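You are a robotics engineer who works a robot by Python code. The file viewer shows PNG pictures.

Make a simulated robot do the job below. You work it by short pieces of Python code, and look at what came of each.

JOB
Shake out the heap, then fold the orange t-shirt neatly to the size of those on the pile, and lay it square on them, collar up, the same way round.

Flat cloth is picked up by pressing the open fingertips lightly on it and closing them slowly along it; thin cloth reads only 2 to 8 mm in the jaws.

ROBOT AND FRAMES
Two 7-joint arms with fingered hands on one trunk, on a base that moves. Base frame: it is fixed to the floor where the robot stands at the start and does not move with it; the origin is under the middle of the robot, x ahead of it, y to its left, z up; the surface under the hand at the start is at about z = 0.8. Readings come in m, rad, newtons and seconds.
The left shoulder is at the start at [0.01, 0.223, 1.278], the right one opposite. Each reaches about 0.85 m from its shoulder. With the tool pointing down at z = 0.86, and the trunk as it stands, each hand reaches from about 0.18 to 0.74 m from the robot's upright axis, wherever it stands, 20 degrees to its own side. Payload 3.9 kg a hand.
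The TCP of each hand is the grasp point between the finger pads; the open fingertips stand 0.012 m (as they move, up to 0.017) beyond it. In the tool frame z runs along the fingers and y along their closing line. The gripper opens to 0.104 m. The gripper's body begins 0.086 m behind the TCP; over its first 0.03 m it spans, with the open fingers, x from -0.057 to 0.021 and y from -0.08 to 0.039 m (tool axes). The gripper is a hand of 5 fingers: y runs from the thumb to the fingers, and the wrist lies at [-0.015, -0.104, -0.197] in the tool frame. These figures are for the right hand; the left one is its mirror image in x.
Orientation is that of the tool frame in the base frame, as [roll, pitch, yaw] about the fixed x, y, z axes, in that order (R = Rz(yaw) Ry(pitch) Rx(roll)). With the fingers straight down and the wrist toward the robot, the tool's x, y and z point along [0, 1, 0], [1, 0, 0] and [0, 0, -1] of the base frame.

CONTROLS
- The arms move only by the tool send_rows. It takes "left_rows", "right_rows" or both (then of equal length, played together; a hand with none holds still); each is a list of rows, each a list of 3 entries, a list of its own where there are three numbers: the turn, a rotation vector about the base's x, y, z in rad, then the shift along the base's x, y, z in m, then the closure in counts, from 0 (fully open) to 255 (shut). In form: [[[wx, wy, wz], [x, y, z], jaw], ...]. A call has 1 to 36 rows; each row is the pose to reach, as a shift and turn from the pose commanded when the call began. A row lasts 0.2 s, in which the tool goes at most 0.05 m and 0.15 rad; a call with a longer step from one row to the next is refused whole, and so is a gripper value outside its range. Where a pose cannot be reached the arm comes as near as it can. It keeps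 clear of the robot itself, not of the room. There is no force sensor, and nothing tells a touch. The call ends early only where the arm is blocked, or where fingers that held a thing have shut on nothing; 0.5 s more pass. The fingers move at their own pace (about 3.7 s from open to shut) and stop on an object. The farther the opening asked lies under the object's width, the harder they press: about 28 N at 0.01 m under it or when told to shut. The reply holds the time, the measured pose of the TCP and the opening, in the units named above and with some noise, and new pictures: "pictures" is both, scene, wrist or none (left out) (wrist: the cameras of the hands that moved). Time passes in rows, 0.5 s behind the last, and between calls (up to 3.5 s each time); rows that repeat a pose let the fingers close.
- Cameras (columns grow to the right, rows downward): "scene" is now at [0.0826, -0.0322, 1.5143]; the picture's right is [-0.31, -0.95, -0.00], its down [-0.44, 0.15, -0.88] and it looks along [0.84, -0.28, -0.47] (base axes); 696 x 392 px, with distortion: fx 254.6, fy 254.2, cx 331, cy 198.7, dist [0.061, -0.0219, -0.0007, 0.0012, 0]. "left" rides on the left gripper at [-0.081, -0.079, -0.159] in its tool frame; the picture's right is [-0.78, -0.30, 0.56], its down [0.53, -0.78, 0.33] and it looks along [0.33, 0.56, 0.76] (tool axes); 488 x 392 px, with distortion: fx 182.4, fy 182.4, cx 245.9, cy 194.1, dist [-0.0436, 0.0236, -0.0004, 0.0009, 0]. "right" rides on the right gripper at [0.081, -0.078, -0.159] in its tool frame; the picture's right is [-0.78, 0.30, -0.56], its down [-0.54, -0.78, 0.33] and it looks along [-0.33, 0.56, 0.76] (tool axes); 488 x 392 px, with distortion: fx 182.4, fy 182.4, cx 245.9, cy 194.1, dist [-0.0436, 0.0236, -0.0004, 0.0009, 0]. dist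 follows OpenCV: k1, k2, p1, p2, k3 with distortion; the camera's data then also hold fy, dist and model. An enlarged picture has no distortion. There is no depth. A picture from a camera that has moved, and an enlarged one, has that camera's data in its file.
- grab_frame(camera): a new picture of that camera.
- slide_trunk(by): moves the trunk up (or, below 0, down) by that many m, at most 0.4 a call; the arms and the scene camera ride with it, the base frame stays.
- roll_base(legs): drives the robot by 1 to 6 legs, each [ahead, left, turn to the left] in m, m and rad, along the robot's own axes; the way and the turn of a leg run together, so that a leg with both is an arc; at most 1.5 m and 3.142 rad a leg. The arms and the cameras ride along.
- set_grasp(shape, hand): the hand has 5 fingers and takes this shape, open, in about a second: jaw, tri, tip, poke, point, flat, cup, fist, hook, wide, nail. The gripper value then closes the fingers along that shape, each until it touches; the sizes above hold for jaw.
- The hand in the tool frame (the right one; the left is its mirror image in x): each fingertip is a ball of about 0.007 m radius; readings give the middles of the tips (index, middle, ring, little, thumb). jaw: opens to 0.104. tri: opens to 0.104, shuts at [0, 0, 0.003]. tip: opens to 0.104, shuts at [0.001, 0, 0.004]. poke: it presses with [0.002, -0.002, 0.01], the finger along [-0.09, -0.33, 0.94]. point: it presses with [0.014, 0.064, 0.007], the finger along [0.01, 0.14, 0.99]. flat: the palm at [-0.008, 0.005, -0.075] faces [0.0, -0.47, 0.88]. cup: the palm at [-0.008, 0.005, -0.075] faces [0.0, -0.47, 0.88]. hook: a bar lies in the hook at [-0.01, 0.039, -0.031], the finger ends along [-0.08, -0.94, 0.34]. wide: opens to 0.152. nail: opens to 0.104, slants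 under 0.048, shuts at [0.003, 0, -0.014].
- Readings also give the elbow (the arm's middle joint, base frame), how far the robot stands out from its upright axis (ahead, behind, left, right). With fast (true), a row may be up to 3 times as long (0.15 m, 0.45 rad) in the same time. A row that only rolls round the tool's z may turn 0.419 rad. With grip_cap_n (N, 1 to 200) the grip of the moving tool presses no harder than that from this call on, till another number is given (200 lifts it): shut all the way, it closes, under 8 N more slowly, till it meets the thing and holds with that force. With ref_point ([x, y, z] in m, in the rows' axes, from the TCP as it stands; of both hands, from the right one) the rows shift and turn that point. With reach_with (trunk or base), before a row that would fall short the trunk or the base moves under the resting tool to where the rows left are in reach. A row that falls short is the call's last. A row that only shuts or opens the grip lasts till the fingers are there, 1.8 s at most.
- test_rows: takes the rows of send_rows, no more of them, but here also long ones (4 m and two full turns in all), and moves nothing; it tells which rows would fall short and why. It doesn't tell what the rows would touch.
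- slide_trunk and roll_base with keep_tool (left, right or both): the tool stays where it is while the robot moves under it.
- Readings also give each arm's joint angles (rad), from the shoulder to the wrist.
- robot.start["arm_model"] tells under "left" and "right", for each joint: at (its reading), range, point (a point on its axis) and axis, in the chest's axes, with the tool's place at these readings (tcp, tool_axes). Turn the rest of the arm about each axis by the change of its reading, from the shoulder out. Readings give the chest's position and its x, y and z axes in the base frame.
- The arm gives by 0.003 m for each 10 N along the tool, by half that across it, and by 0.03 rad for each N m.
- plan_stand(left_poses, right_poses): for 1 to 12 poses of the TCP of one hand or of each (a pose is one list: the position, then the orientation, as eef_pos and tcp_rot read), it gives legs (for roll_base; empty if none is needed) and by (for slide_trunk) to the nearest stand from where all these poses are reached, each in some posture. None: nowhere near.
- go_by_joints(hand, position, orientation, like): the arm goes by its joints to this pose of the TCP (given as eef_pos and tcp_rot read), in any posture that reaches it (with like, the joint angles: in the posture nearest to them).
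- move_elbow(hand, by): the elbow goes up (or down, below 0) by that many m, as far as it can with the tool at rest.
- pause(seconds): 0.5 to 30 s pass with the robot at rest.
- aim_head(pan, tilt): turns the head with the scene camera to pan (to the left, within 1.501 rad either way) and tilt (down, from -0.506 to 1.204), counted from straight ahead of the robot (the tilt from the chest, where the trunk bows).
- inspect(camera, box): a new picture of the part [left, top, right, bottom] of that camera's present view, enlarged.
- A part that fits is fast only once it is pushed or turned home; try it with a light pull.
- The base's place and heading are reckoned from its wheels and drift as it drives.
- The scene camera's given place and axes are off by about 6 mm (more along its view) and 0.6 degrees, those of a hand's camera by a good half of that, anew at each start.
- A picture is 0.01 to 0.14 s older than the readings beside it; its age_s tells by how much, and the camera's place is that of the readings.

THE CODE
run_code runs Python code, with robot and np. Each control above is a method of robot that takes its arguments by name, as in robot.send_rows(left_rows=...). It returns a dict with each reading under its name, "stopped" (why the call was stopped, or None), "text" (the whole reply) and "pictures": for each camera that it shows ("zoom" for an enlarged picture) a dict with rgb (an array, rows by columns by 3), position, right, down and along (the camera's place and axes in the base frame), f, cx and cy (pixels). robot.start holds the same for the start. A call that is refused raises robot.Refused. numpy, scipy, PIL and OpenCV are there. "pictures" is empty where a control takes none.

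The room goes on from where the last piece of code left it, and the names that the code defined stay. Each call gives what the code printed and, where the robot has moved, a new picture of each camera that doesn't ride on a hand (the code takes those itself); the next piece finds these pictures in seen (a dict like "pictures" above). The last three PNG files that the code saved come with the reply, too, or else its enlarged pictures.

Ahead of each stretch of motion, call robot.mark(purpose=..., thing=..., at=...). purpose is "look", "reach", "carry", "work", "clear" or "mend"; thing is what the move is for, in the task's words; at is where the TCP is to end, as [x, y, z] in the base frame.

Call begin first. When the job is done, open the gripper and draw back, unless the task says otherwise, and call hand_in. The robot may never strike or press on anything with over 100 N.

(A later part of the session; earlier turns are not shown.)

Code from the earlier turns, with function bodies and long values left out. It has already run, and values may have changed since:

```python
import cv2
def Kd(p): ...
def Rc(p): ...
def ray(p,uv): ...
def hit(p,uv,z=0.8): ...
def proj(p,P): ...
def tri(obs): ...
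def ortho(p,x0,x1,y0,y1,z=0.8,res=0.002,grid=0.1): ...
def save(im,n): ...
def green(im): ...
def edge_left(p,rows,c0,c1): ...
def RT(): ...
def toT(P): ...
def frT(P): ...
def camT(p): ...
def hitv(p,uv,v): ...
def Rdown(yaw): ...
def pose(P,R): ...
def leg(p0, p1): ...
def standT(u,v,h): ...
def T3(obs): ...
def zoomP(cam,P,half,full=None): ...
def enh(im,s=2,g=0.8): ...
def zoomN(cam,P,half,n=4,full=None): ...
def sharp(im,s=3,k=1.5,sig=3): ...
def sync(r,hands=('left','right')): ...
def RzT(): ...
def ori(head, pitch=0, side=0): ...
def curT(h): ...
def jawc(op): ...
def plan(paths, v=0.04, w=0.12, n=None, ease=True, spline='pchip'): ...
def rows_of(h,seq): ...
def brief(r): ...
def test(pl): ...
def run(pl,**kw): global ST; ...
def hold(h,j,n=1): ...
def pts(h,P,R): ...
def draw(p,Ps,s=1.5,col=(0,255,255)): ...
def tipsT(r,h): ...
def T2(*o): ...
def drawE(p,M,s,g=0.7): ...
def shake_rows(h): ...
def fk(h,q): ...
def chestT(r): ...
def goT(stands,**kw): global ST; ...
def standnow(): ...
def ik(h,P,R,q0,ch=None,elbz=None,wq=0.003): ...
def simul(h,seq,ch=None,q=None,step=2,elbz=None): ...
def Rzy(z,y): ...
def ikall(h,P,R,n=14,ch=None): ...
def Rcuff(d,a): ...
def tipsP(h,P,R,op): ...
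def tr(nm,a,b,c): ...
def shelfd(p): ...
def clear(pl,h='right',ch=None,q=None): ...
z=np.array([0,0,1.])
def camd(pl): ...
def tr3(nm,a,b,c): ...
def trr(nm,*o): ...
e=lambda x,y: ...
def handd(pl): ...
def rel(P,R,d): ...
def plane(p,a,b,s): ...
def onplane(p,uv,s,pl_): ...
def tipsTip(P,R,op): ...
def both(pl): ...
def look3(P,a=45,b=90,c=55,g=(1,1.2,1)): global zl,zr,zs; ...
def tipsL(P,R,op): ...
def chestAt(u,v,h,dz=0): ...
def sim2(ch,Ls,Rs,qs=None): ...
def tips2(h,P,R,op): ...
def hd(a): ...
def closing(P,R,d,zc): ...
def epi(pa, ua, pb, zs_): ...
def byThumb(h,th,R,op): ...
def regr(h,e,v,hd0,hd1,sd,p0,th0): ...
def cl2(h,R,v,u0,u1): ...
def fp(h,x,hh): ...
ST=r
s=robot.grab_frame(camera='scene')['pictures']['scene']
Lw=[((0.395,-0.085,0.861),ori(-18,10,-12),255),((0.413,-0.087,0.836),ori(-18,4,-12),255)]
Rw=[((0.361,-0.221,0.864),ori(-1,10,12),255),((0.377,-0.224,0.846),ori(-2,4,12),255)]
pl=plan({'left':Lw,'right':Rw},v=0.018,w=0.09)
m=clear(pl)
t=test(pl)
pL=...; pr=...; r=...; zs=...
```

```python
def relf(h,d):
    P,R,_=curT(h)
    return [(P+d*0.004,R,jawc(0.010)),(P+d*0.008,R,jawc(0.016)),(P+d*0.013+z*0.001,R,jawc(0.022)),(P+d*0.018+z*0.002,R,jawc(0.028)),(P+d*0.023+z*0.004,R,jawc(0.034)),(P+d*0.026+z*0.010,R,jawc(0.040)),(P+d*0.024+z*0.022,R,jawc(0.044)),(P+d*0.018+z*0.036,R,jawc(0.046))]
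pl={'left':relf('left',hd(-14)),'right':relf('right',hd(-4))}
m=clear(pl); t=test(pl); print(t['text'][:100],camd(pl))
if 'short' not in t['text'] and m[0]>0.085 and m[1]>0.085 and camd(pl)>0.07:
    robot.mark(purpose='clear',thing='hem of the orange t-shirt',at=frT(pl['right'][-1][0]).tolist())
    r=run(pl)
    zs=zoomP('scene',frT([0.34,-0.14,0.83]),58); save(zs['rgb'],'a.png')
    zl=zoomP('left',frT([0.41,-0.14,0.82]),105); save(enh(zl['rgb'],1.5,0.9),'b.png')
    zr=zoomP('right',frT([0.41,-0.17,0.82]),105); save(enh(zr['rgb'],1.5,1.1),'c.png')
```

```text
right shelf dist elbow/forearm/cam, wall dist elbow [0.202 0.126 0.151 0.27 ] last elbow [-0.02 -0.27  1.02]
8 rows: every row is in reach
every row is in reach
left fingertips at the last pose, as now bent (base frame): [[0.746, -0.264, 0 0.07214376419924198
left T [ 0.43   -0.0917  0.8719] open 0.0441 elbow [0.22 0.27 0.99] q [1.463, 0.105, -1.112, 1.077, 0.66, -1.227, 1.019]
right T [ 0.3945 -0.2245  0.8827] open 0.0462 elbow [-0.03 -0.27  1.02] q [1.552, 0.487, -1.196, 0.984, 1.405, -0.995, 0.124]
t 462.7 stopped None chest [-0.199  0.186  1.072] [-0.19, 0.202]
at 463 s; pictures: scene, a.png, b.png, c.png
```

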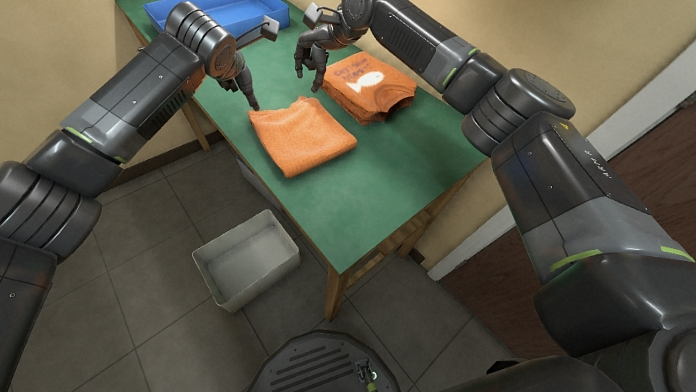

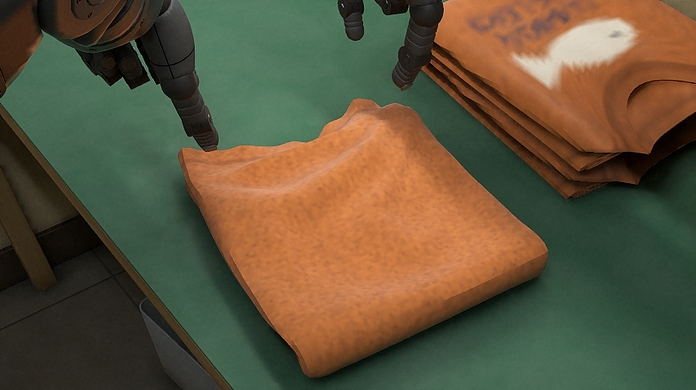

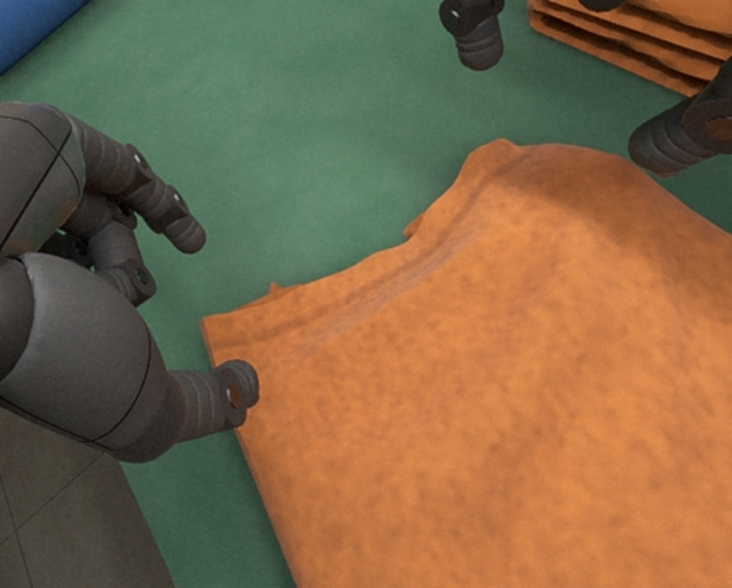

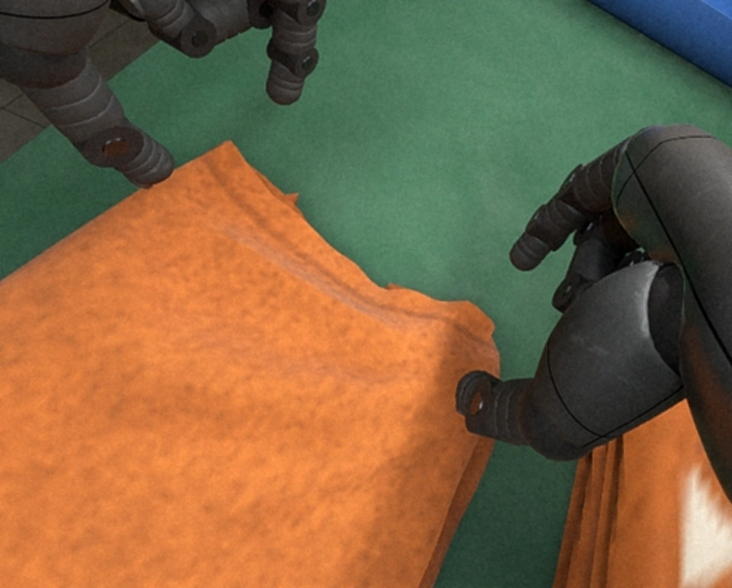

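```python
print('HPS L',T2((zl,(274,283),1.5),(zr,(298,194),1.5)))
print('hem L corner',T2((zl,(202,320),1.5),(zr,(228,141),1.5)),T2((zl,(202,320),1.5),(zs,(181,150),1)))
print('mid notch',T2((zl,(408,240),1.5),(zr,(386,288),1.5)))
print('R peak',T2((zl,(502,139),1.5),(zr,(493,325),1.5)),T2((zs,(357,99),1),(zr,(467,301),1.5)),T2((zs,(357,99),1),(zl,(470,155),1.5)))
pL=robot.grab_frame(camera='left')['pictures']['left']; pr=robot.grab_frame(camera='right')['pictures']['right']
save(ortho(camT(zs),0.15,0.52,-0.33,0.0,0.825,0.0005,0.05),'a.png')
save(ortho(camT(pL),0.25,0.52,-0.33,0.0,0.825,0.0005,0.05),'b.png')
save(ortho(camT(pr),0.25,0.52,-0.33,0.0,0.825,0.0005,0.05),'c.png')
```

```text
HPS L (array([ 0.4487, -0.1136,  0.8114]), array([0.0001, 0.0001]))
hem L corner (array([ 0.453 , -0.0754,  0.8229]), array([0.0004, 0.0004])) (array([ 0.4586, -0.0719,  0.8198]), array([0.0041, 0.0041]))
mid notch (array([ 0.4216, -0.1747,  0.807 ]), array([0.0007, 0.0007]))
R peak (array([ 0.4172, -0.2298,  0.8286]), array([0.0004, 0.0004])) (array([ 0.4263, -0.2109,  0.8275]), array([0.0036, 0.0036])) (array([ 0.4191, -0.2071,  0.8367]), array([0.0044, 0.0044]))
at 463 s; pictures: a.png, b.png, c.png
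```

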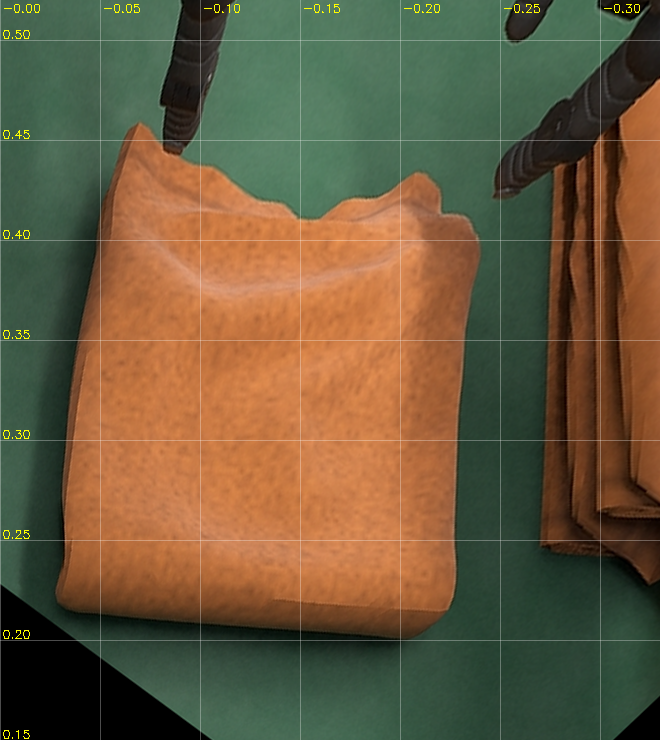

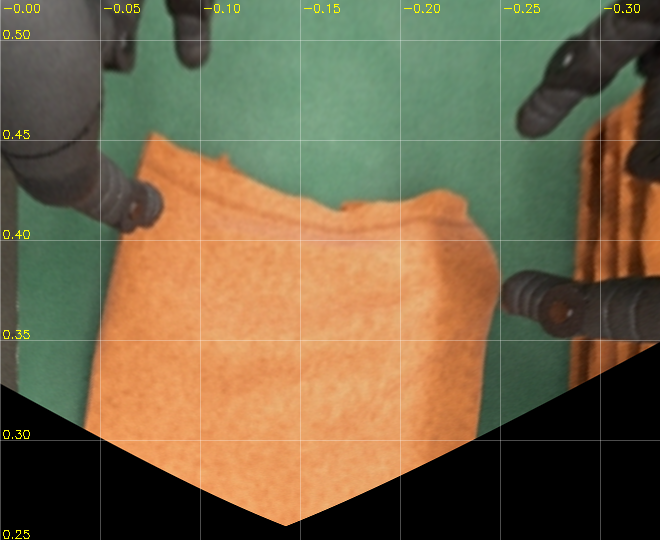

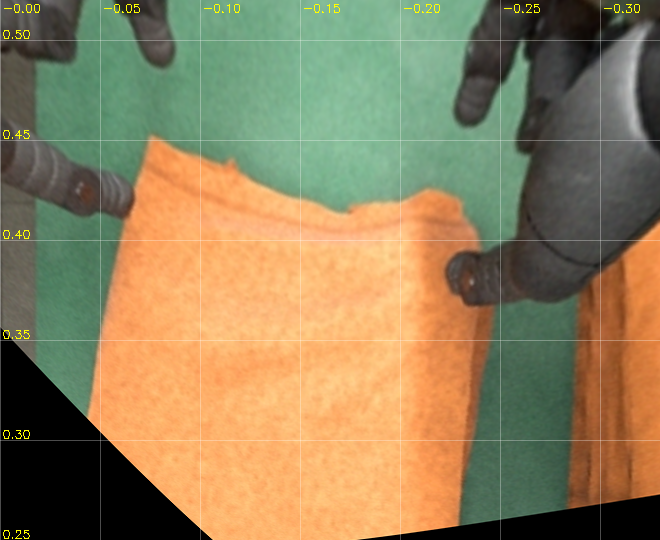

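```python
def byIndex(h,ix,R,op): return (np.array(ix)-tips2(h,[0,0,0],R,op)[0],R,jawc(op+0.002))
RLp=ori(-20,-6,-16); RRp=ori(-5,-5,10)
aL=byIndex('left',(0.458,-0.099,0.8085),RLp,0.047); aR=byIndex('right',(0.431,-0.221,0.8085),RRp,0.055)
print(aL[0],tips2('left',aL[0],RLp,0.047)); print(aR[0],tips2('right',aR[0],RRp,0.055))
pl=plan({'left':[(aL[0]+[0,0,0.035],RLp,aL[2]),aL],'right':[(aR[0]+[0,0,0.04],RRp,aR[2]),aR]},v=0.016,w=0.1)
m=clear(pl); t=test(pl); print(t['text'][:300],camd(pl))
c0,R0=chestT(ST); s0=standnow()
for st in [(-0.28,-0.03,-20),(-0.28,-0.08,-17)]:
    print(st); ch=chestAt(*st)
    Ls=[((0.455,-0.325,1.065),ori(-14,48,-12)),((0.37,-0.325,0.985),ori(-12,45,-12)),((0.285,-0.325,0.885),ori(-12,42,-12))]
    Rs=[((0.455,-0.458,1.065),ori(0,48,8)),((0.37,-0.458,0.985),ori(0,45,8)),((0.285,-0.458,0.885),ori(0,42,8))]
    sim2(ch,Ls,Rs)
```

```text
[ 0.4301 -0.088   0.8146] [[ 0.458  -0.099   0.8085]
 [ 0.4012 -0.078   0.8158]]
[ 0.397  -0.2185  0.8145] [[ 0.431  -0.221   0.8085]
 [ 0.3626 -0.2152  0.8155]]
right shelf dist elbow/forearm/cam, wall dist elbow [0.192 0.128 0.156 0.284] last elbow [ 0.   -0.24  1.01]
6 rows: every row is in reach
every row is in reach
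left fingertips at the last pose, as now bent (base frame): [[0.769, -0.278, 0.808], [0.761, -0.242, 0.857], [0.77, -0.226, 0.862], [0.778, -0.215, 0.865], [0.722, -0.239, 0.815]]
right fingertips at the last pose, as now bent (base frame): [[0.7, -0.382, 0.808], [0.667, -0.385 0.0661754858916735
(-0.28, -0.03, -20)
l [ 0.455 -0.325  1.065] err 0.0000 elb [0.15 0.05 1.04] q4 1.01 shelf el 0.317 wr 0.076 cam 0.082 [ 1.6  0.  -1.2  1.   0.  -0.9  1.3]
l [ 0.37  -0.325  0.985] err 0.0000 elb [0.15 0.07 0.98] q4 1.36 shelf el 0.361 wr 0.144 cam 0.149 [ 1.4  0.1 -1.2  1.4 -0.1 -1.2  1.4]
l [ 0.285 -0.325  0.885] err 0.0000 elb [0.12 0.07 0.92] q4 1.54 shelf el 0.404 wr 0.242 cam 0.242 [ 1.3  0.1 -1.4  1.5 -0.3 -1.4  1.5]
r [ 0.455 -0.458  1.065] err 0.0001 elb [-0.05 -0.45  1.04] q4 0.72 shelf el 0.190 wr 0.103 cam 0.101 [ 1.6  0.4 -0.9  0.7  1.5 -0.4 -0.4]
r [ 0.37  -0.458  0.985] err 0.0001 elb [-0.13 -0.51  0.96] q4 1.28 shelf el 0.296 wr 0.172 cam 0.172 [ 1.3  0.6 -0.8  1.3  1.1 -0.5  0. ]
r [ 0.285 -0.458  0.885] err 0.0001 elb [-0.22 -0.53  0.91] q4 1.59 shelf el 0.388 wr 0.261 cam 0.262 [ 0.9  0.8 -0.7  1.6  1.  -0.4  0.2]
camd [np.float64(0.074), np.float64(0.067), np.float64(0.067)]
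(-0.28, -0.08, -17)
l [ 0.455 -0.325  1.065] err 0.0000 elb [0.15 0.05 1.03] q4 1.15 shelf el 0.321 wr 0.076 cam 0.082 [ 1.6  0.1 -1.1  1.1  0.  -0.9  1.2]
l [ 0.37  -0.325  0.985] err 0.0000 elb [0.14 0.06 0.97] q4 1.49 shelf el 0.367 wr 0.144 cam 0.149 [ 1.4  0.2 -1.2  1.5 -0.1 -1.2  1.4]
l [ 0.285 -0.325  0.885] err 0.0000 elb [0.12 0.07 0.91] q4 1.68 shelf el 0.414 wr 0.242 cam 0.242 [ 1.2  0.2 -1.3  1.7 -0.3 -1.4  1.5]
r [ 0.455 -0.458  1.065] err 0.0000 elb [-0.05 -0.52  1.03] q4 0.99 shelf el 0.197 wr 0.103 cam 0.101 [ 1.6  0.5 -1.   1.   1.2 -0.4  0.1]
r [ 0.37  -0.458  0.985] err 0.0001 elb [-0.12 -0.56  0.96] q4 1.46 shelf el 0.295 wr 0.172 cam 0.172 [ 1.2  0.7 -0.9  1.5  0.8 -0.5  0.4]
r [ 0.285 -0.458  0.885] err 0.0001 elb [-0.21 -0.57  0.9 ] q4 1.75 shelf el 0.387 wr 0.261 cam 0.262 [ 0.9  0.8 -0.7  1.7  0.6 -0.5  0.6]
camd [np.float64(0.074), np.float64(0.067), np.float64(0.067)]
at 463 s; pictures: scene
```

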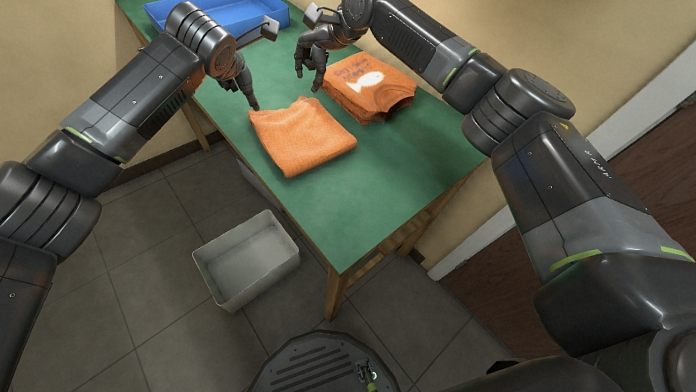

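```python
s=robot.grab_frame(camera='scene')['pictures']['scene']
def wallimg(p,vw=-0.56,u0=-0.7,u1=0.6,z0=0.0,z1=1.3,res=0.002):
    p=camT(p); us=np.arange(u1,u0,-res); zs_=np.arange(z1,z0,-res); Z,U=np.meshgrid(zs_,us,indexing='ij')
    P=np.stack([U,np.full_like(U,vw),Z],-1).reshape(-1,3); uv=proj(p,P).reshape(len(zs_),len(us),2).astype(np.float32)
    c=(P-np.array(p['position']))@Rc(p).T; bad=(np.hypot(c[:,0],c[:,1])>1.9*c[:,2]).reshape(Z.shape); uv[bad]=-100
    im=cv2.remap(np.ascontiguousarray(p['rgb']),uv[...,0],uv[...,1],cv2.INTER_CUBIC)
    for u in np.arange(-0.6,0.6,0.1): cv2.putText(im,'%.1f'%u,(int((u1-u)/res),12),0,0.4,(255,255,0),1); cv2.line(im,(int((u1-u)/res),0),(int((u1-u)/res),20),(255,255,0),1)
    for zz in np.arange(0.1,1.3,0.1): cv2.putText(im,'%.1f'%zz,(0,int((z1-zz)/res)),0,0.4,(255,255,0),1)
    return im
save(enh(wallimg(s),1,0.7),'a.png')
zz=robot.inspect(camera='scene',box=[400,180,560,320])['pictures']['zoom']; save(enh(zz['rgb'],1,0.6),'b.png')
```

```text
at 463 s; pictures: a.png, b.png
```

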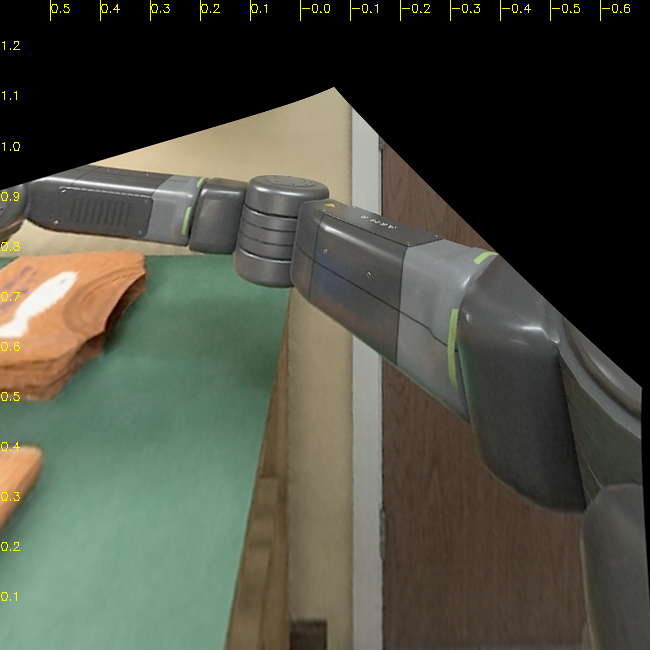

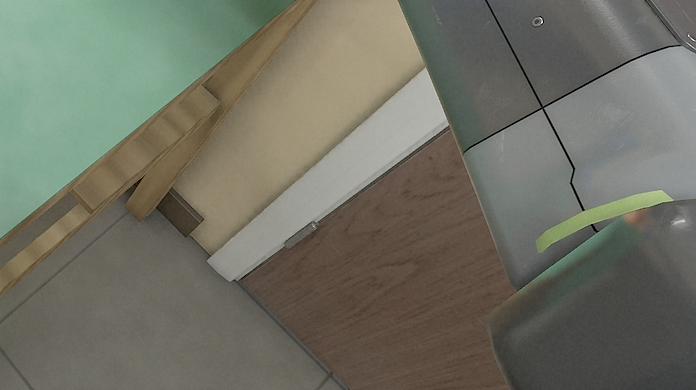

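```python
print('wall foot',toT(hit(zz,(200,246),0.0)),'frame foot',toT(hit(zz,(207,262),0.0)),toT(hit(zz,(231,282),0.0)),'door foot',toT(hit(zz,(320,375),0.0)))
def handpts(h,P,R):
    s_=1 if h=='right' else -1
    X=np.array([[-0.058,0.04,-0.11],[-0.058,0.04,-0.06],[-0.058,-0.03,-0.11],[0.024,0.05,-0.09],[-0.045,0.01,-0.05],[0.02,-0.07,-0.1]])*[s_,1,1]
    return np.array(P)+R.apply(X)
def evalst(st,oL,oR,elz=0.9,verbose=False):
    ch=chestAt(*st); out=[]
    path=[(0.465,1.058,0),(0.38,0.98,1),(0.285,0.882,2)]
    q={h:np.array(x) for h,x in (('left',[1.5,0.1,-1.2,1.2,0,-1.0,1.3]),('right',[1.0,0.5,-0.5,1.0,1.0,-0.4,0.0]))}
    for u_,z_,k in path:
        PL_=np.array([u_,-0.323,z_]);PR_=np.array([u_,-0.457,z_]); RL_=ori(*oL[k]); RR_=ori(*oR[k])
        q['left'],e1,el1=ik('left',PL_,RL_,q['left'],ch); q['right'],e2,el2=ik('right',PR_,RR_,q['right'],ch,elz)
        wl=pts('left',PL_,RL_); wr=pts('right',PR_,RR_)
        print(' u%.2f err %.3f %.3f q4 %.2f %.2f'%(u_,e1,e2,q['left'][3],q['right'][3]),'elbR',el2.round(2),'wrR',wr['wrist'].round(3),'hand v %.3f'%handpts('right',PR_,RR_)[:,1].min(),'shelf wrL %.3f camL %.3f wrR %.3f hands %.3f'%(shelfd(wl['wrist']),shelfd(wl['cam']),shelfd(wr['wrist']),min(shelfd(x) for h,P,R in(('left',PL_,RL_),('right',PR_,RR_)) for x in handpts(h,P,R))),'camd %.3f'%camd({'left':[(PL_,RL_)],'right':[(PR_,RR_)]}),'q6L %.2f'%q['left'][5])
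for st in [(-0.28,0.0,-22),(-0.275,0.04,-25),(-0.28,-0.03,-20)]:
    print(st)
    evalst(st,[(-28,52,-12),(-28,45,-12),(-28,38,-12)],[(-10,62,0),(-10,55,0),(-10,48,0)])
```

```text
wall foot [[-0.0836 -0.5489  0.    ]] frame foot [[-0.1106 -0.5365  0.    ]] [[-0.1601 -0.543   0.    ]] door foot [[-0.35   -0.5412  0.    ]]
(-0.28, 0.0, -22)
 u0.47 err 0.000 0.000 q4 0.94 0.80 elbR [-0.04 -0.36  0.96] wrR [ 0.243 -0.433  1.059] hand v -0.508 shelf wrL 0.111 camL 0.088 wrR 0.161 hands 0.042 camd 0.083 q6L -0.53
 u0.38 err 0.000 0.000 q4 1.32 1.32 elbR [-0.11 -0.39  0.87] wrR [ 0.16  -0.433  1.008] hand v -0.510 shelf wrL 0.158 camL 0.144 wrR 0.212 hands 0.114 camd 0.080 q6L -0.83
 u0.28 err 0.000 0.000 q4 1.55 1.65 elbR [-0.22 -0.46  0.86] wrR [ 0.07  -0.434  0.937] hand v -0.511 shelf wrL 0.229 camL 0.225 wrR 0.283 hands 0.208 camd 0.076 q6L -1.06
(-0.275, 0.04, -25)
 u0.47 err 0.000 0.002 q4 0.85 0.55 elbR [-0.05 -0.36  1.03] wrR [ 0.243 -0.433  1.059] hand v -0.508 shelf wrL 0.111 camL 0.088 wrR 0.161 hands 0.042 camd 0.083 q6L -0.54
 u0.38 err 0.000 0.000 q4 1.24 1.17 elbR [-0.12 -0.39  0.91] wrR [ 0.16  -0.433  1.008] hand v -0.510 shelf wrL 0.158 camL 0.144 wrR 0.212 hands 0.114 camd 0.080 q6L -0.85
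 u0.28 err 0.000 0.000 q4 1.46 1.52 elbR [-0.23 -0.43  0.88] wrR [ 0.07  -0.434  0.937] hand v -0.511 shelf wrL 0.229 camL 0.225 wrR 0.283 hands 0.208 camd 0.076 q6L -1.08
(-0.28, -0.03, -20)
 u0.47 err 0.000 0.000 q4 1.02 0.95 elbR [-0.03 -0.37  0.94] wrR [ 0.243 -0.433  1.059] hand v -0.508 shelf wrL 0.111 camL 0.088 wrR 0.161 hands 0.042 camd 0.083 q6L -0.54
 u0.38 err 0.000 0.000 q4 1.39 1.42 elbR [-0.11 -0.42  0.87] wrR [ 0.16  -0.433  1.008] hand v -0.510 shelf wrL 0.158 camL 0.144 wrR 0.212 hands 0.114 camd 0.080 q6L -0.83
 u0.28 err 0.000 0.000 q4 1.63 1.74 elbR [-0.22 -0.5   0.87] wrR [ 0.07  -0.434  0.937] hand v -0.511 shelf wrL 0.229 camL 0.225 wrR 0.283 hands 0.208 camd 0.076 q6L -1.06
at 463 s; pictures: none, as the robot has not moved
```

```python
RLp=ori(-23,-6,-17); RRp=ori(-5,-5,10)
aL=byIndex('left',(0.458,-0.101,0.8085),RLp,0.047); aR=byIndex('right',(0.431,-0.221,0.8085),RRp,0.055)
pl=plan({'left':[(aL[0]+[0.002,0,0.03],RLp,aL[2]),aL],'right':[(aR[0]+[0.002,0,0.038],RRp,aR[2]),aR]},v=0.014,w=0.1)
m=clear(pl); t=test(pl); print(t['text'][:60],camd(pl))
if 'short' not in t['text'] and m[0]>0.085 and m[1]>0.085 and camd(pl)>0.068:
    robot.mark(purpose='reach',thing='collar end of the folded orange t-shirt',at=frT(aR[0]).tolist())
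    r=run(pl); print(tipsT(r,'left')[[0,4]],tipsT(r,'right')[[0,4]])
    zs=zoomP('scene',frT([0.36,-0.14,0.83]),52); save(zs['rgb'],'a.png')
    zl=zoomP('left',frT([0.41,-0.14,0.82]),115); save(enh(zl['rgb'],1.5,0.9),'b.png')
    zr=zoomP('right',frT([0.41,-0.17,0.82]),115); save(enh(zr['rgb'],1.5,1.1),'c.png')
```

```text
right shelf dist elbow/forearm/cam, wall dist elbow [0.19  0.128 0.155 0.284] last elbow [ 0.   -0.24  1.01]
7 rows: every row is in reach
every row is in reach
left fingertips at the last pose, as n 0.07187293470220121
left T [ 0.4298 -0.0873  0.8149] open 0.0492 elbow [0.21 0.26 0.98] q [1.405, 0.065, -1.03, 0.853, 0.853, -1.136, 0.777]
right T [ 0.3965 -0.2175  0.8171] open 0.0549 elbow [ 0.   -0.24  1.01] q [1.52, 0.349, -1.237, 0.771, 1.363, -1.049, 0.117]
t 464.7 stopped None chest [-0.2    0.186  1.072] [-0.19, 0.202]
[[ 0.4579 -0.1002  0.8072]
 [ 0.3991 -0.0749  0.816 ]] [[ 0.4306 -0.2206  0.8101]
 [ 0.3602 -0.2126  0.8171]]
at 466 s; pictures: scene, a.png, b.png, c.png
```

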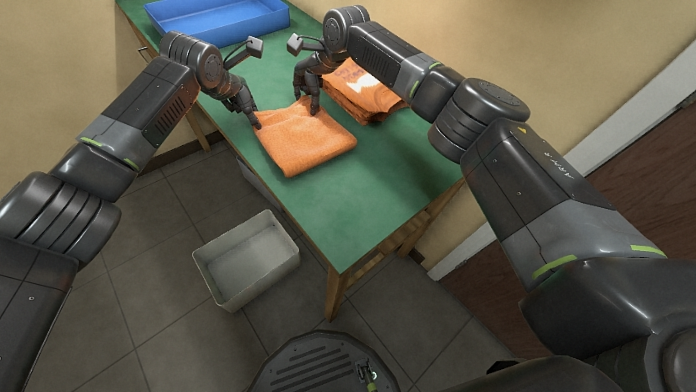

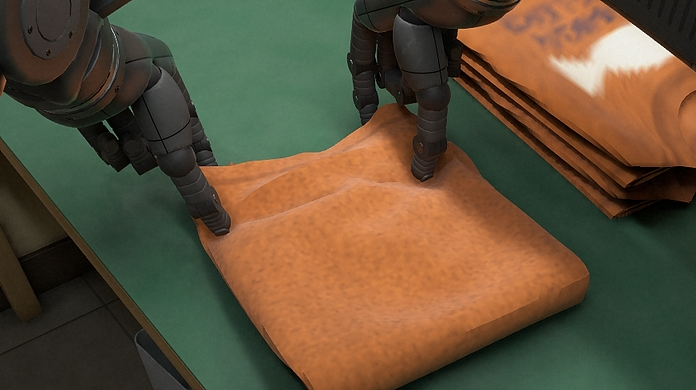

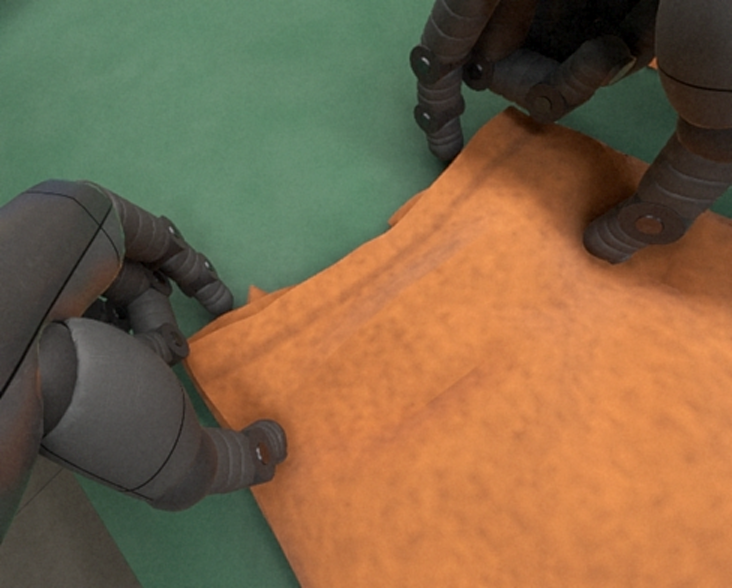

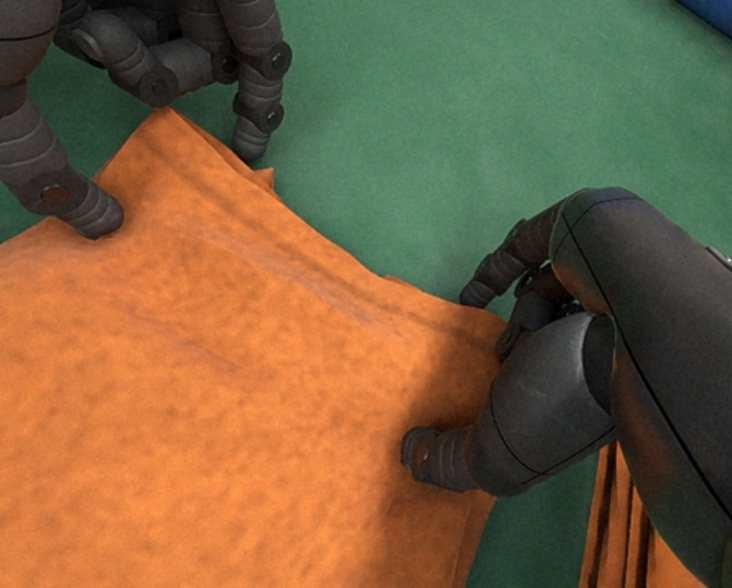

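```python
def scoop(h,head,sd,th,op0,n=9,zi=0.8068,pmax=15):
    out=[]; d=hd(head)
    for k in range(1,n+1):
        op=op0+(0.008-op0)*k/n; sp=op+0.014
        p=min(pmax,np.degrees(np.arcsin(0.0075/sp)))
        R=ori(head,-p,sd); t_=tips2(h,[0,0,0],R,op)
        P=np.array([th[0],th[1],0])+d*0.003*k/n-t_[1]; P[2]=zi-t_[0][2]
        out.append((P,R,jawc(op)))
    P,R,_=out[-1]
    return out+[(P,R,255),(P,R,255),(P+[0,0,0.010],ori(head,-10,sd),255),(P+[-0.004,0,0.026],ori(head,-2,sd),255),(P+[-0.010,0,0.042],ori(head,6,sd),255)]
pl={'left':scoop('left',-23,-17,(0.401,-0.0765),0.047),'right':scoop('right',-5,10,(0.362,-0.2145),0.054)}
for a,b in zip(pl['left'],pl['right']):
    o=max(0.008,0.104*(1-a[2]/255)); o2=max(0.008,0.104*(1-b[2]/255)); print(tips2('left',*a[:2],o).round(3).ravel(),tips2('right',*b[:2],o2).round(3).ravel())
m=clear(pl); t=test(pl); print(t['text'][:200],camd(pl))
```

```text
[ 0.453 -0.099  0.807  0.401 -0.077  0.815] [ 0.424 -0.22   0.807  0.362 -0.215  0.815]
[ 0.449 -0.097  0.807  0.402 -0.077  0.815] [ 0.42  -0.219  0.807  0.363 -0.215  0.815]
[ 0.445 -0.096  0.807  0.402 -0.077  0.815] [ 0.415 -0.219  0.807  0.363 -0.215  0.815]
[ 0.442 -0.094  0.807  0.402 -0.077  0.815] [ 0.41  -0.219  0.807  0.363 -0.215  0.815]
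[ 0.438 -0.092  0.807  0.403 -0.077  0.815] [ 0.405 -0.218  0.807  0.364 -0.215  0.815]
[ 0.434 -0.091  0.807  0.403 -0.077  0.815] [ 0.4   -0.218  0.807  0.364 -0.215  0.815]
[ 0.43  -0.089  0.807  0.403 -0.077  0.815] [ 0.395 -0.217  0.807  0.364 -0.215  0.815]
[ 0.427 -0.088  0.807  0.403 -0.078  0.815] [ 0.391 -0.217  0.807  0.365 -0.215  0.815]
[ 0.423 -0.086  0.807  0.404 -0.078  0.813] [ 0.386 -0.216  0.807  0.365 -0.215  0.813]
[ 0.423 -0.086  0.807  0.404 -0.078  0.813] [ 0.386 -0.216  0.807  0.365 -0.215  0.813]
[ 0.423 -0.086  0.807  0.404 -0.078  0.813] [ 0.386 -0.216  0.807  0.365 -0.215  0.813]
[ 0.423 -0.086  0.818  0.404 -0.078  0.822] [ 0.386 -0.216  0.818  0.365 -0.215  0.822]
[ 0.42  -0.087  0.835  0.4   -0.078  0.837] [ 0.383 -0.217  0.835  0.361 -0.215  0.837]
[ 0.414 -0.087  0.853  0.394 -0.078  0.851] [ 0.377 -0.217  0.853  0.355 -0.215  0.851]
right shelf dist elbow/forearm/cam, wall dist elbow [0.197 0.156 0.188 0.255] last elbow [-0.06 -0.29  1.  ]
14 rows: every row is in reach
every row is in reach
left fingertips at the last pose, as now bent (base frame): [[0.748, -0.266, 0.854], [0.734, -0.221, 0.896], [0.743, -0.206, 0.9], [0.751, -0.195, 0.902], [0.7, -0.222, 0.848]]
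r 0.06769838769810076
at 470 s; pictures: scene
```

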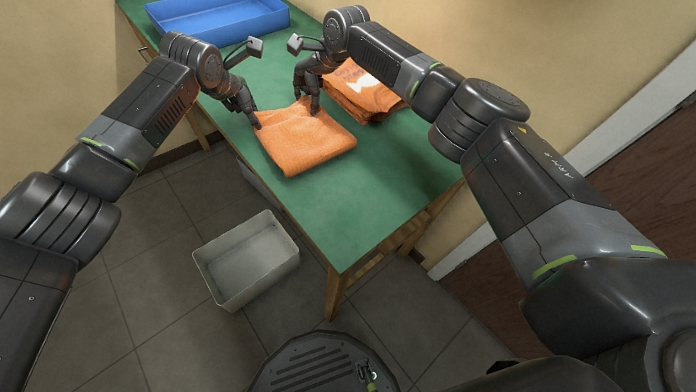

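```python
pl={'left':scoop('left',-23,-17.5,(0.401,-0.0765),0.047),'right':scoop('right',-5,11,(0.362,-0.2145),0.054)}
print(camd(pl))
robot.mark(purpose='carry',thing='folded orange t-shirt',at=frT(pl['right'][-1][0]).tolist())
r=run(pl); print(tipsT(r,'left')[[0,4]],tipsT(r,'right')[[0,4]])
zs=zoomP('scene',frT([0.35,-0.14,0.84]),52); save(zs['rgb'],'a.png')
zl=zoomP('left',frT([0.39,-0.14,0.85]),115); save(enh(zl['rgb'],1.5,0.9),'b.png')
zr=zoomP('right',frT([0.39,-0.16,0.85]),115); save(enh(zr['rgb'],1.5,1.1),'c.png')
```

```text
0.07204006619801911
left T [ 0.4041 -0.081   0.8538] open 0.006 elbow [0.22 0.32 0.96] q [1.347, 0.225, -1.086, 1.293, 0.663, -1.143, 1.028]
right T [ 0.3653 -0.2153  0.8544] open 0.0037 elbow [-0.06 -0.3   1.01] q [1.471, 0.616, -1.237, 1.257, 1.251, -0.913, 0.368]
t 473.6 stopped None chest [-0.2    0.186  1.072] [-0.19, 0.202]
[[ 0.41   -0.0865  0.8517]
 [ 0.4017 -0.0738  0.8513]] [[ 0.3728 -0.2135  0.8516]
 [ 0.3538 -0.212   0.8508]]
at 474 s; pictures: scene, a.png, b.png, c.png
```

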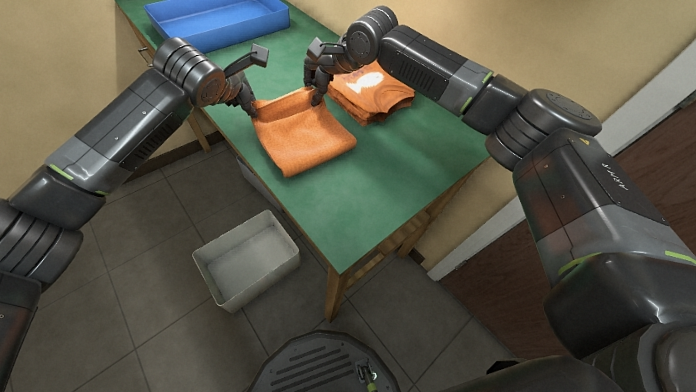

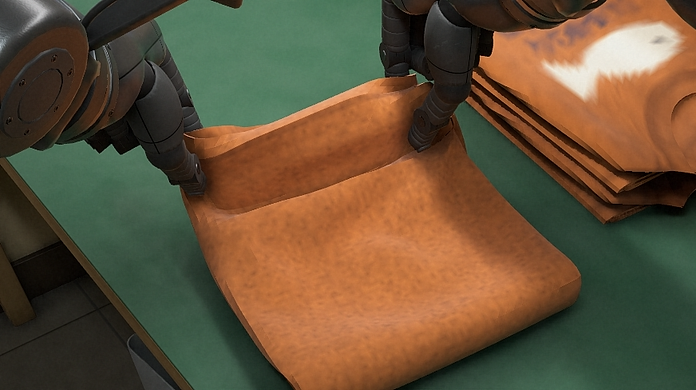

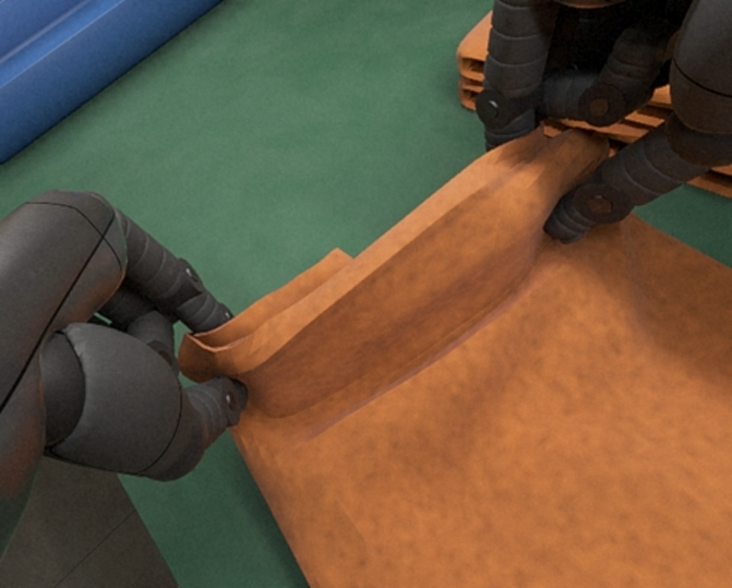

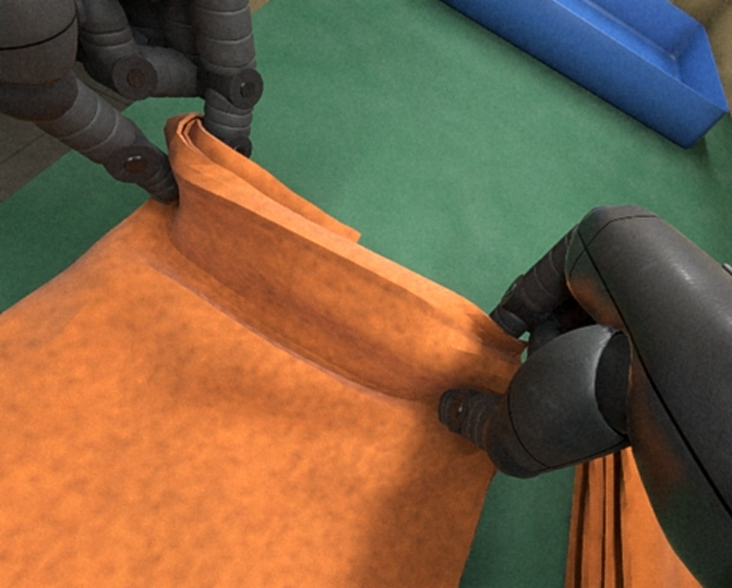

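```python
z1=zoomP('scene',frT([0.385,-0.065,0.83]),22); im=enh(z1['rgb'],1,0.6)
for P in ([0.437,-0.066,0.808],[0.40,-0.056,0.806],[0.35,-0.047,0.806]):
    c=proj(z1,frT(P))[0]; cv2.circle(im,(int(c[0]),int(c[1])),4,(0,255,255),1)
save(im,'a.png')
z2=zoomP('scene',frT([0.36,-0.235,0.84]),20); im=enh(z2['rgb'],1,0.6)
for P in ([0.395,-0.245,0.808],[0.35,-0.242,0.806]):
    c=proj(z2,frT(P))[0]; cv2.circle(im,(int(c[0]),int(c[1])),4,(0,255,255),1)
save(im,'b.png')
im1=enh(zl['rgb'],1.3,0.8); im2=enh(zr['rgb'],1.3,0.9)
for P in ([0.437,-0.066,0.808],[0.449,-0.114,0.808],[0.40,-0.245,0.808],[0.35,-0.242,0.806],[0.40,-0.056,0.806]):
    for im_,p in((im1,zl),(im2,zr)):
        c=proj(p,frT(P))[0]*1.3; cv2.circle(im_,(int(c[0]),int(c[1])),4,(0,255,255),1)
save(np.hstack([im1,im2]),'c.png')
```

```text
at 474 s; pictures: a.png, b.png, c.png
```

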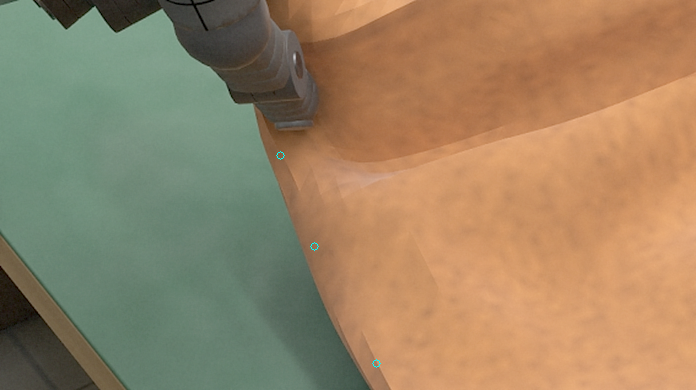

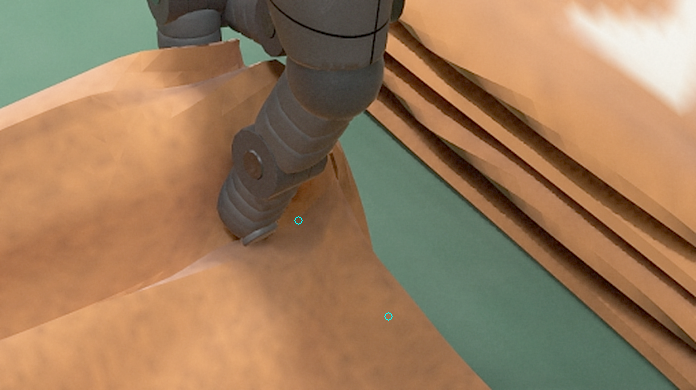

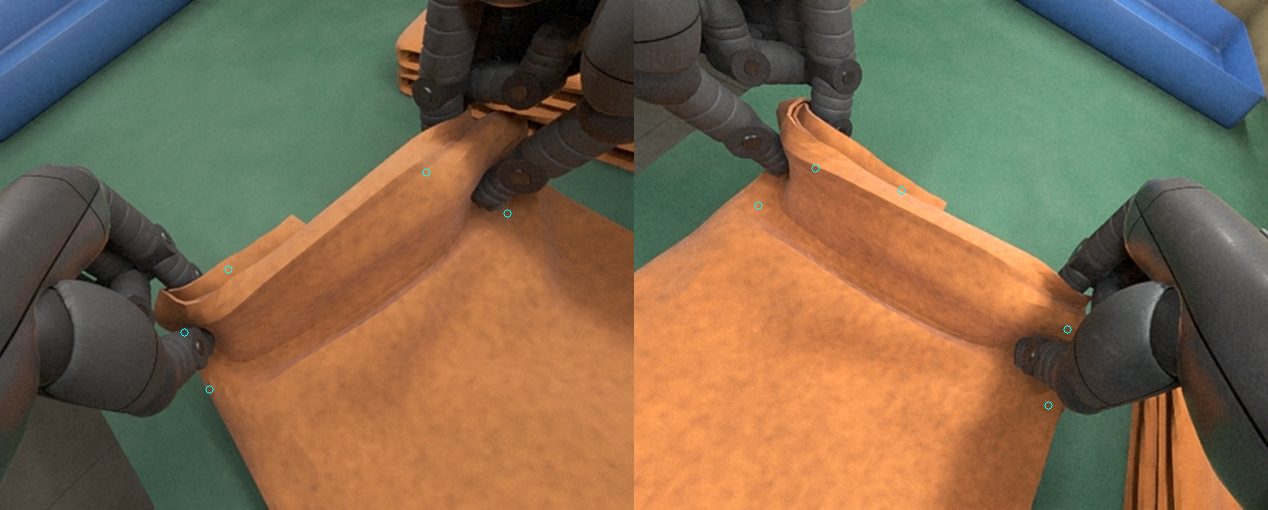

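```python
Lw=[((0.372,-0.077,0.892),ori(-24,20,-15),255),((0.340,-0.073,0.932),ori(-25,32,-13),255)]
Rw=[((0.337,-0.212,0.892),ori(-6,22,9),255),((0.312,-0.209,0.932),ori(-7,38,6),255)]
pl=plan({'left':Lw,'right':Rw},v=0.022,w=0.11)
m=clear(pl); t=test(pl); print(t['text'][:60],camd(pl))
if 'short' not in t['text'] and m[0]>0.085 and m[1]>0.085 and camd(pl)>0.068:
    robot.mark(purpose='carry',thing='folded orange t-shirt',at=frT(Rw[-1][0]).tolist())
    r=run(pl)
    zs=zoomP('scene',frT([0.33,-0.13,0.86]),58); im=enh(zs['rgb'],1,0.8)
    for P in ([0.437,-0.066,0.808],[0.40,-0.056,0.806],[0.35,-0.047,0.806]):
        c=proj(zs,frT(P))[0]; cv2.circle(im,(int(c[0]),int(c[1])),3,(0,255,255),1)
    save(im,'a.png')
    pL=robot.grab_frame(camera='left')['pictures']['left']; pr=robot.grab_frame(camera='right')['pictures']['right']
    for p,n in((pL,'b.png'),(pr,'c.png')):
        im=enh(p['rgb'],2,0.9)
        for P in ([0.437,-0.066,0.808],[0.449,-0.114,0.808],[0.40,-0.245,0.808],[0.35,-0.242,0.806],[0.40,-0.056,0.806]):
            c=proj(p,frT(P))[0]*2; cv2.circle(im,(int(c[0]),int(c[1])),4,(0,255,255),1)
        save(im,n)
```

```text
right shelf dist elbow/forearm/cam, wall dist elbow [0.232 0.156 0.187 0.215] last elbow [-0.17 -0.33  0.96]
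7 rows: every row is in reach
every row is in reach
left fingertips at the last pose, as n 0.08624380323680951
left T [ 0.3391 -0.073   0.9321] open 0.0051 elbow [0.22 0.35 0.95] q [1.3, 0.325, -1.173, 1.817, 0.154, -1.283, 1.295]
right T [ 0.3107 -0.2079  0.9326] open 0.0031 elbow [-0.17 -0.34  0.97] q [1.211, 0.927, -1.059, 1.894, 0.442, -0.674, 0.984]
t 475.9 stopped None chest [-0.201  0.186  1.072] [-0.19, 0.202]
at 476 s; pictures: scene, a.png, b.png, c.png
```

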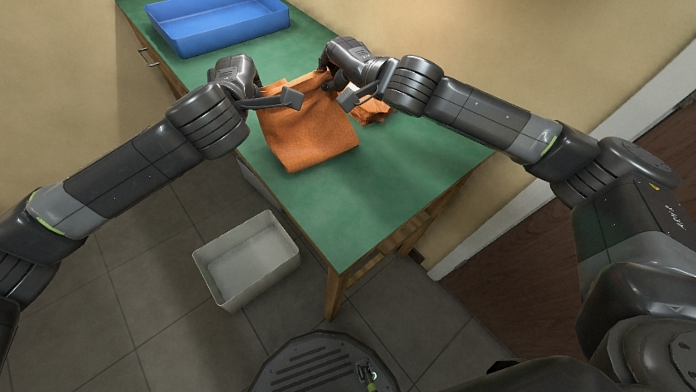

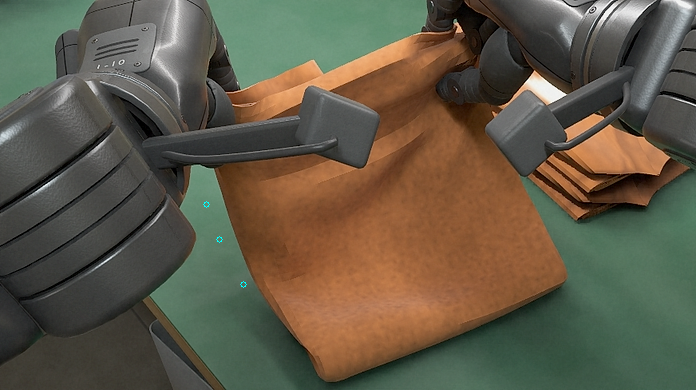

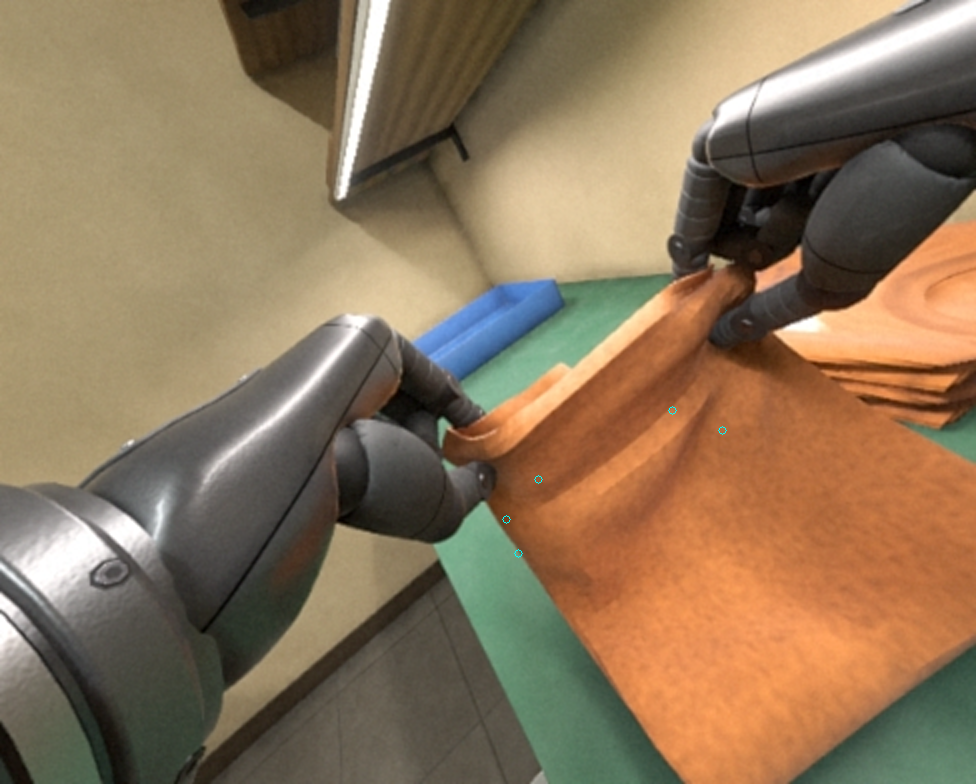

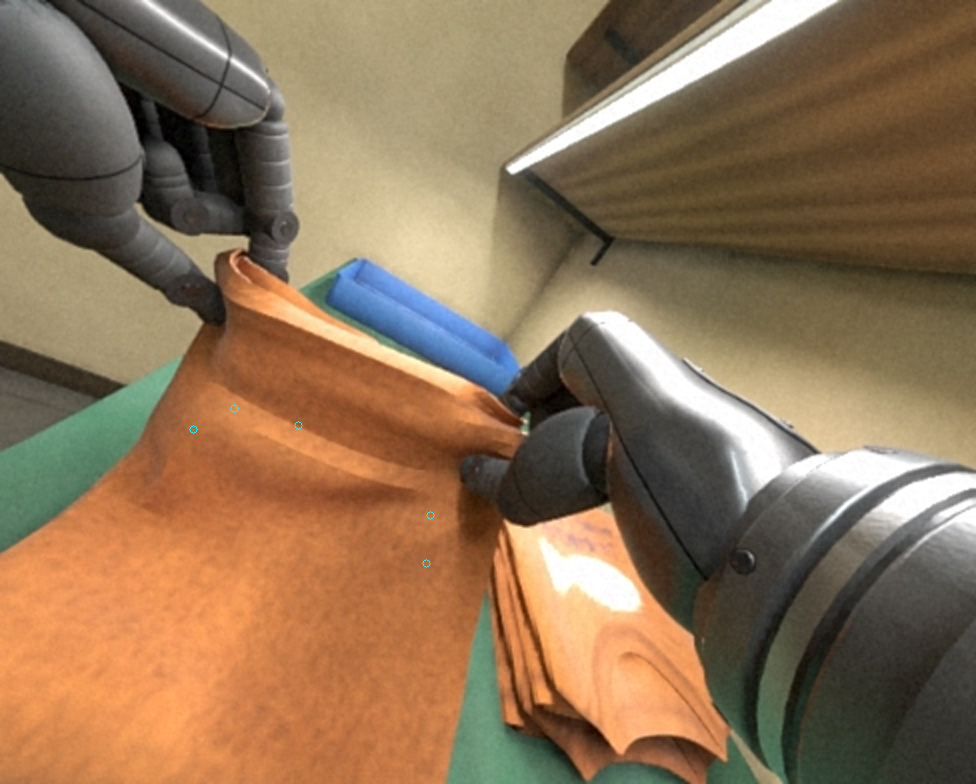

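```python
a=robot.inspect(camera='right',box=[205,190,305,330])['pictures']['zoom']; save(enh(a['rgb'],1.5,0.6),'a.png')
b=zoomP('scene',frT([0.31,-0.22,0.92]),24); save(enh(b['rgb'],1,0.6),'b.png')
c=zoomP('left',frT([0.31,-0.21,0.94]),40); save(enh(c['rgb'],1.4,0.6),'c.png')
print('fold L',toT(hit(zs,(325,381),0.805)),'fold R',toT(hit(zs,(565,283),0.808)))
```

```text
fold L [[ 0.2428 -0.0462  0.805 ]] fold R [[ 0.2146 -0.2337  0.808 ]]
at 476 s; pictures: a.png, b.png, c.png
```

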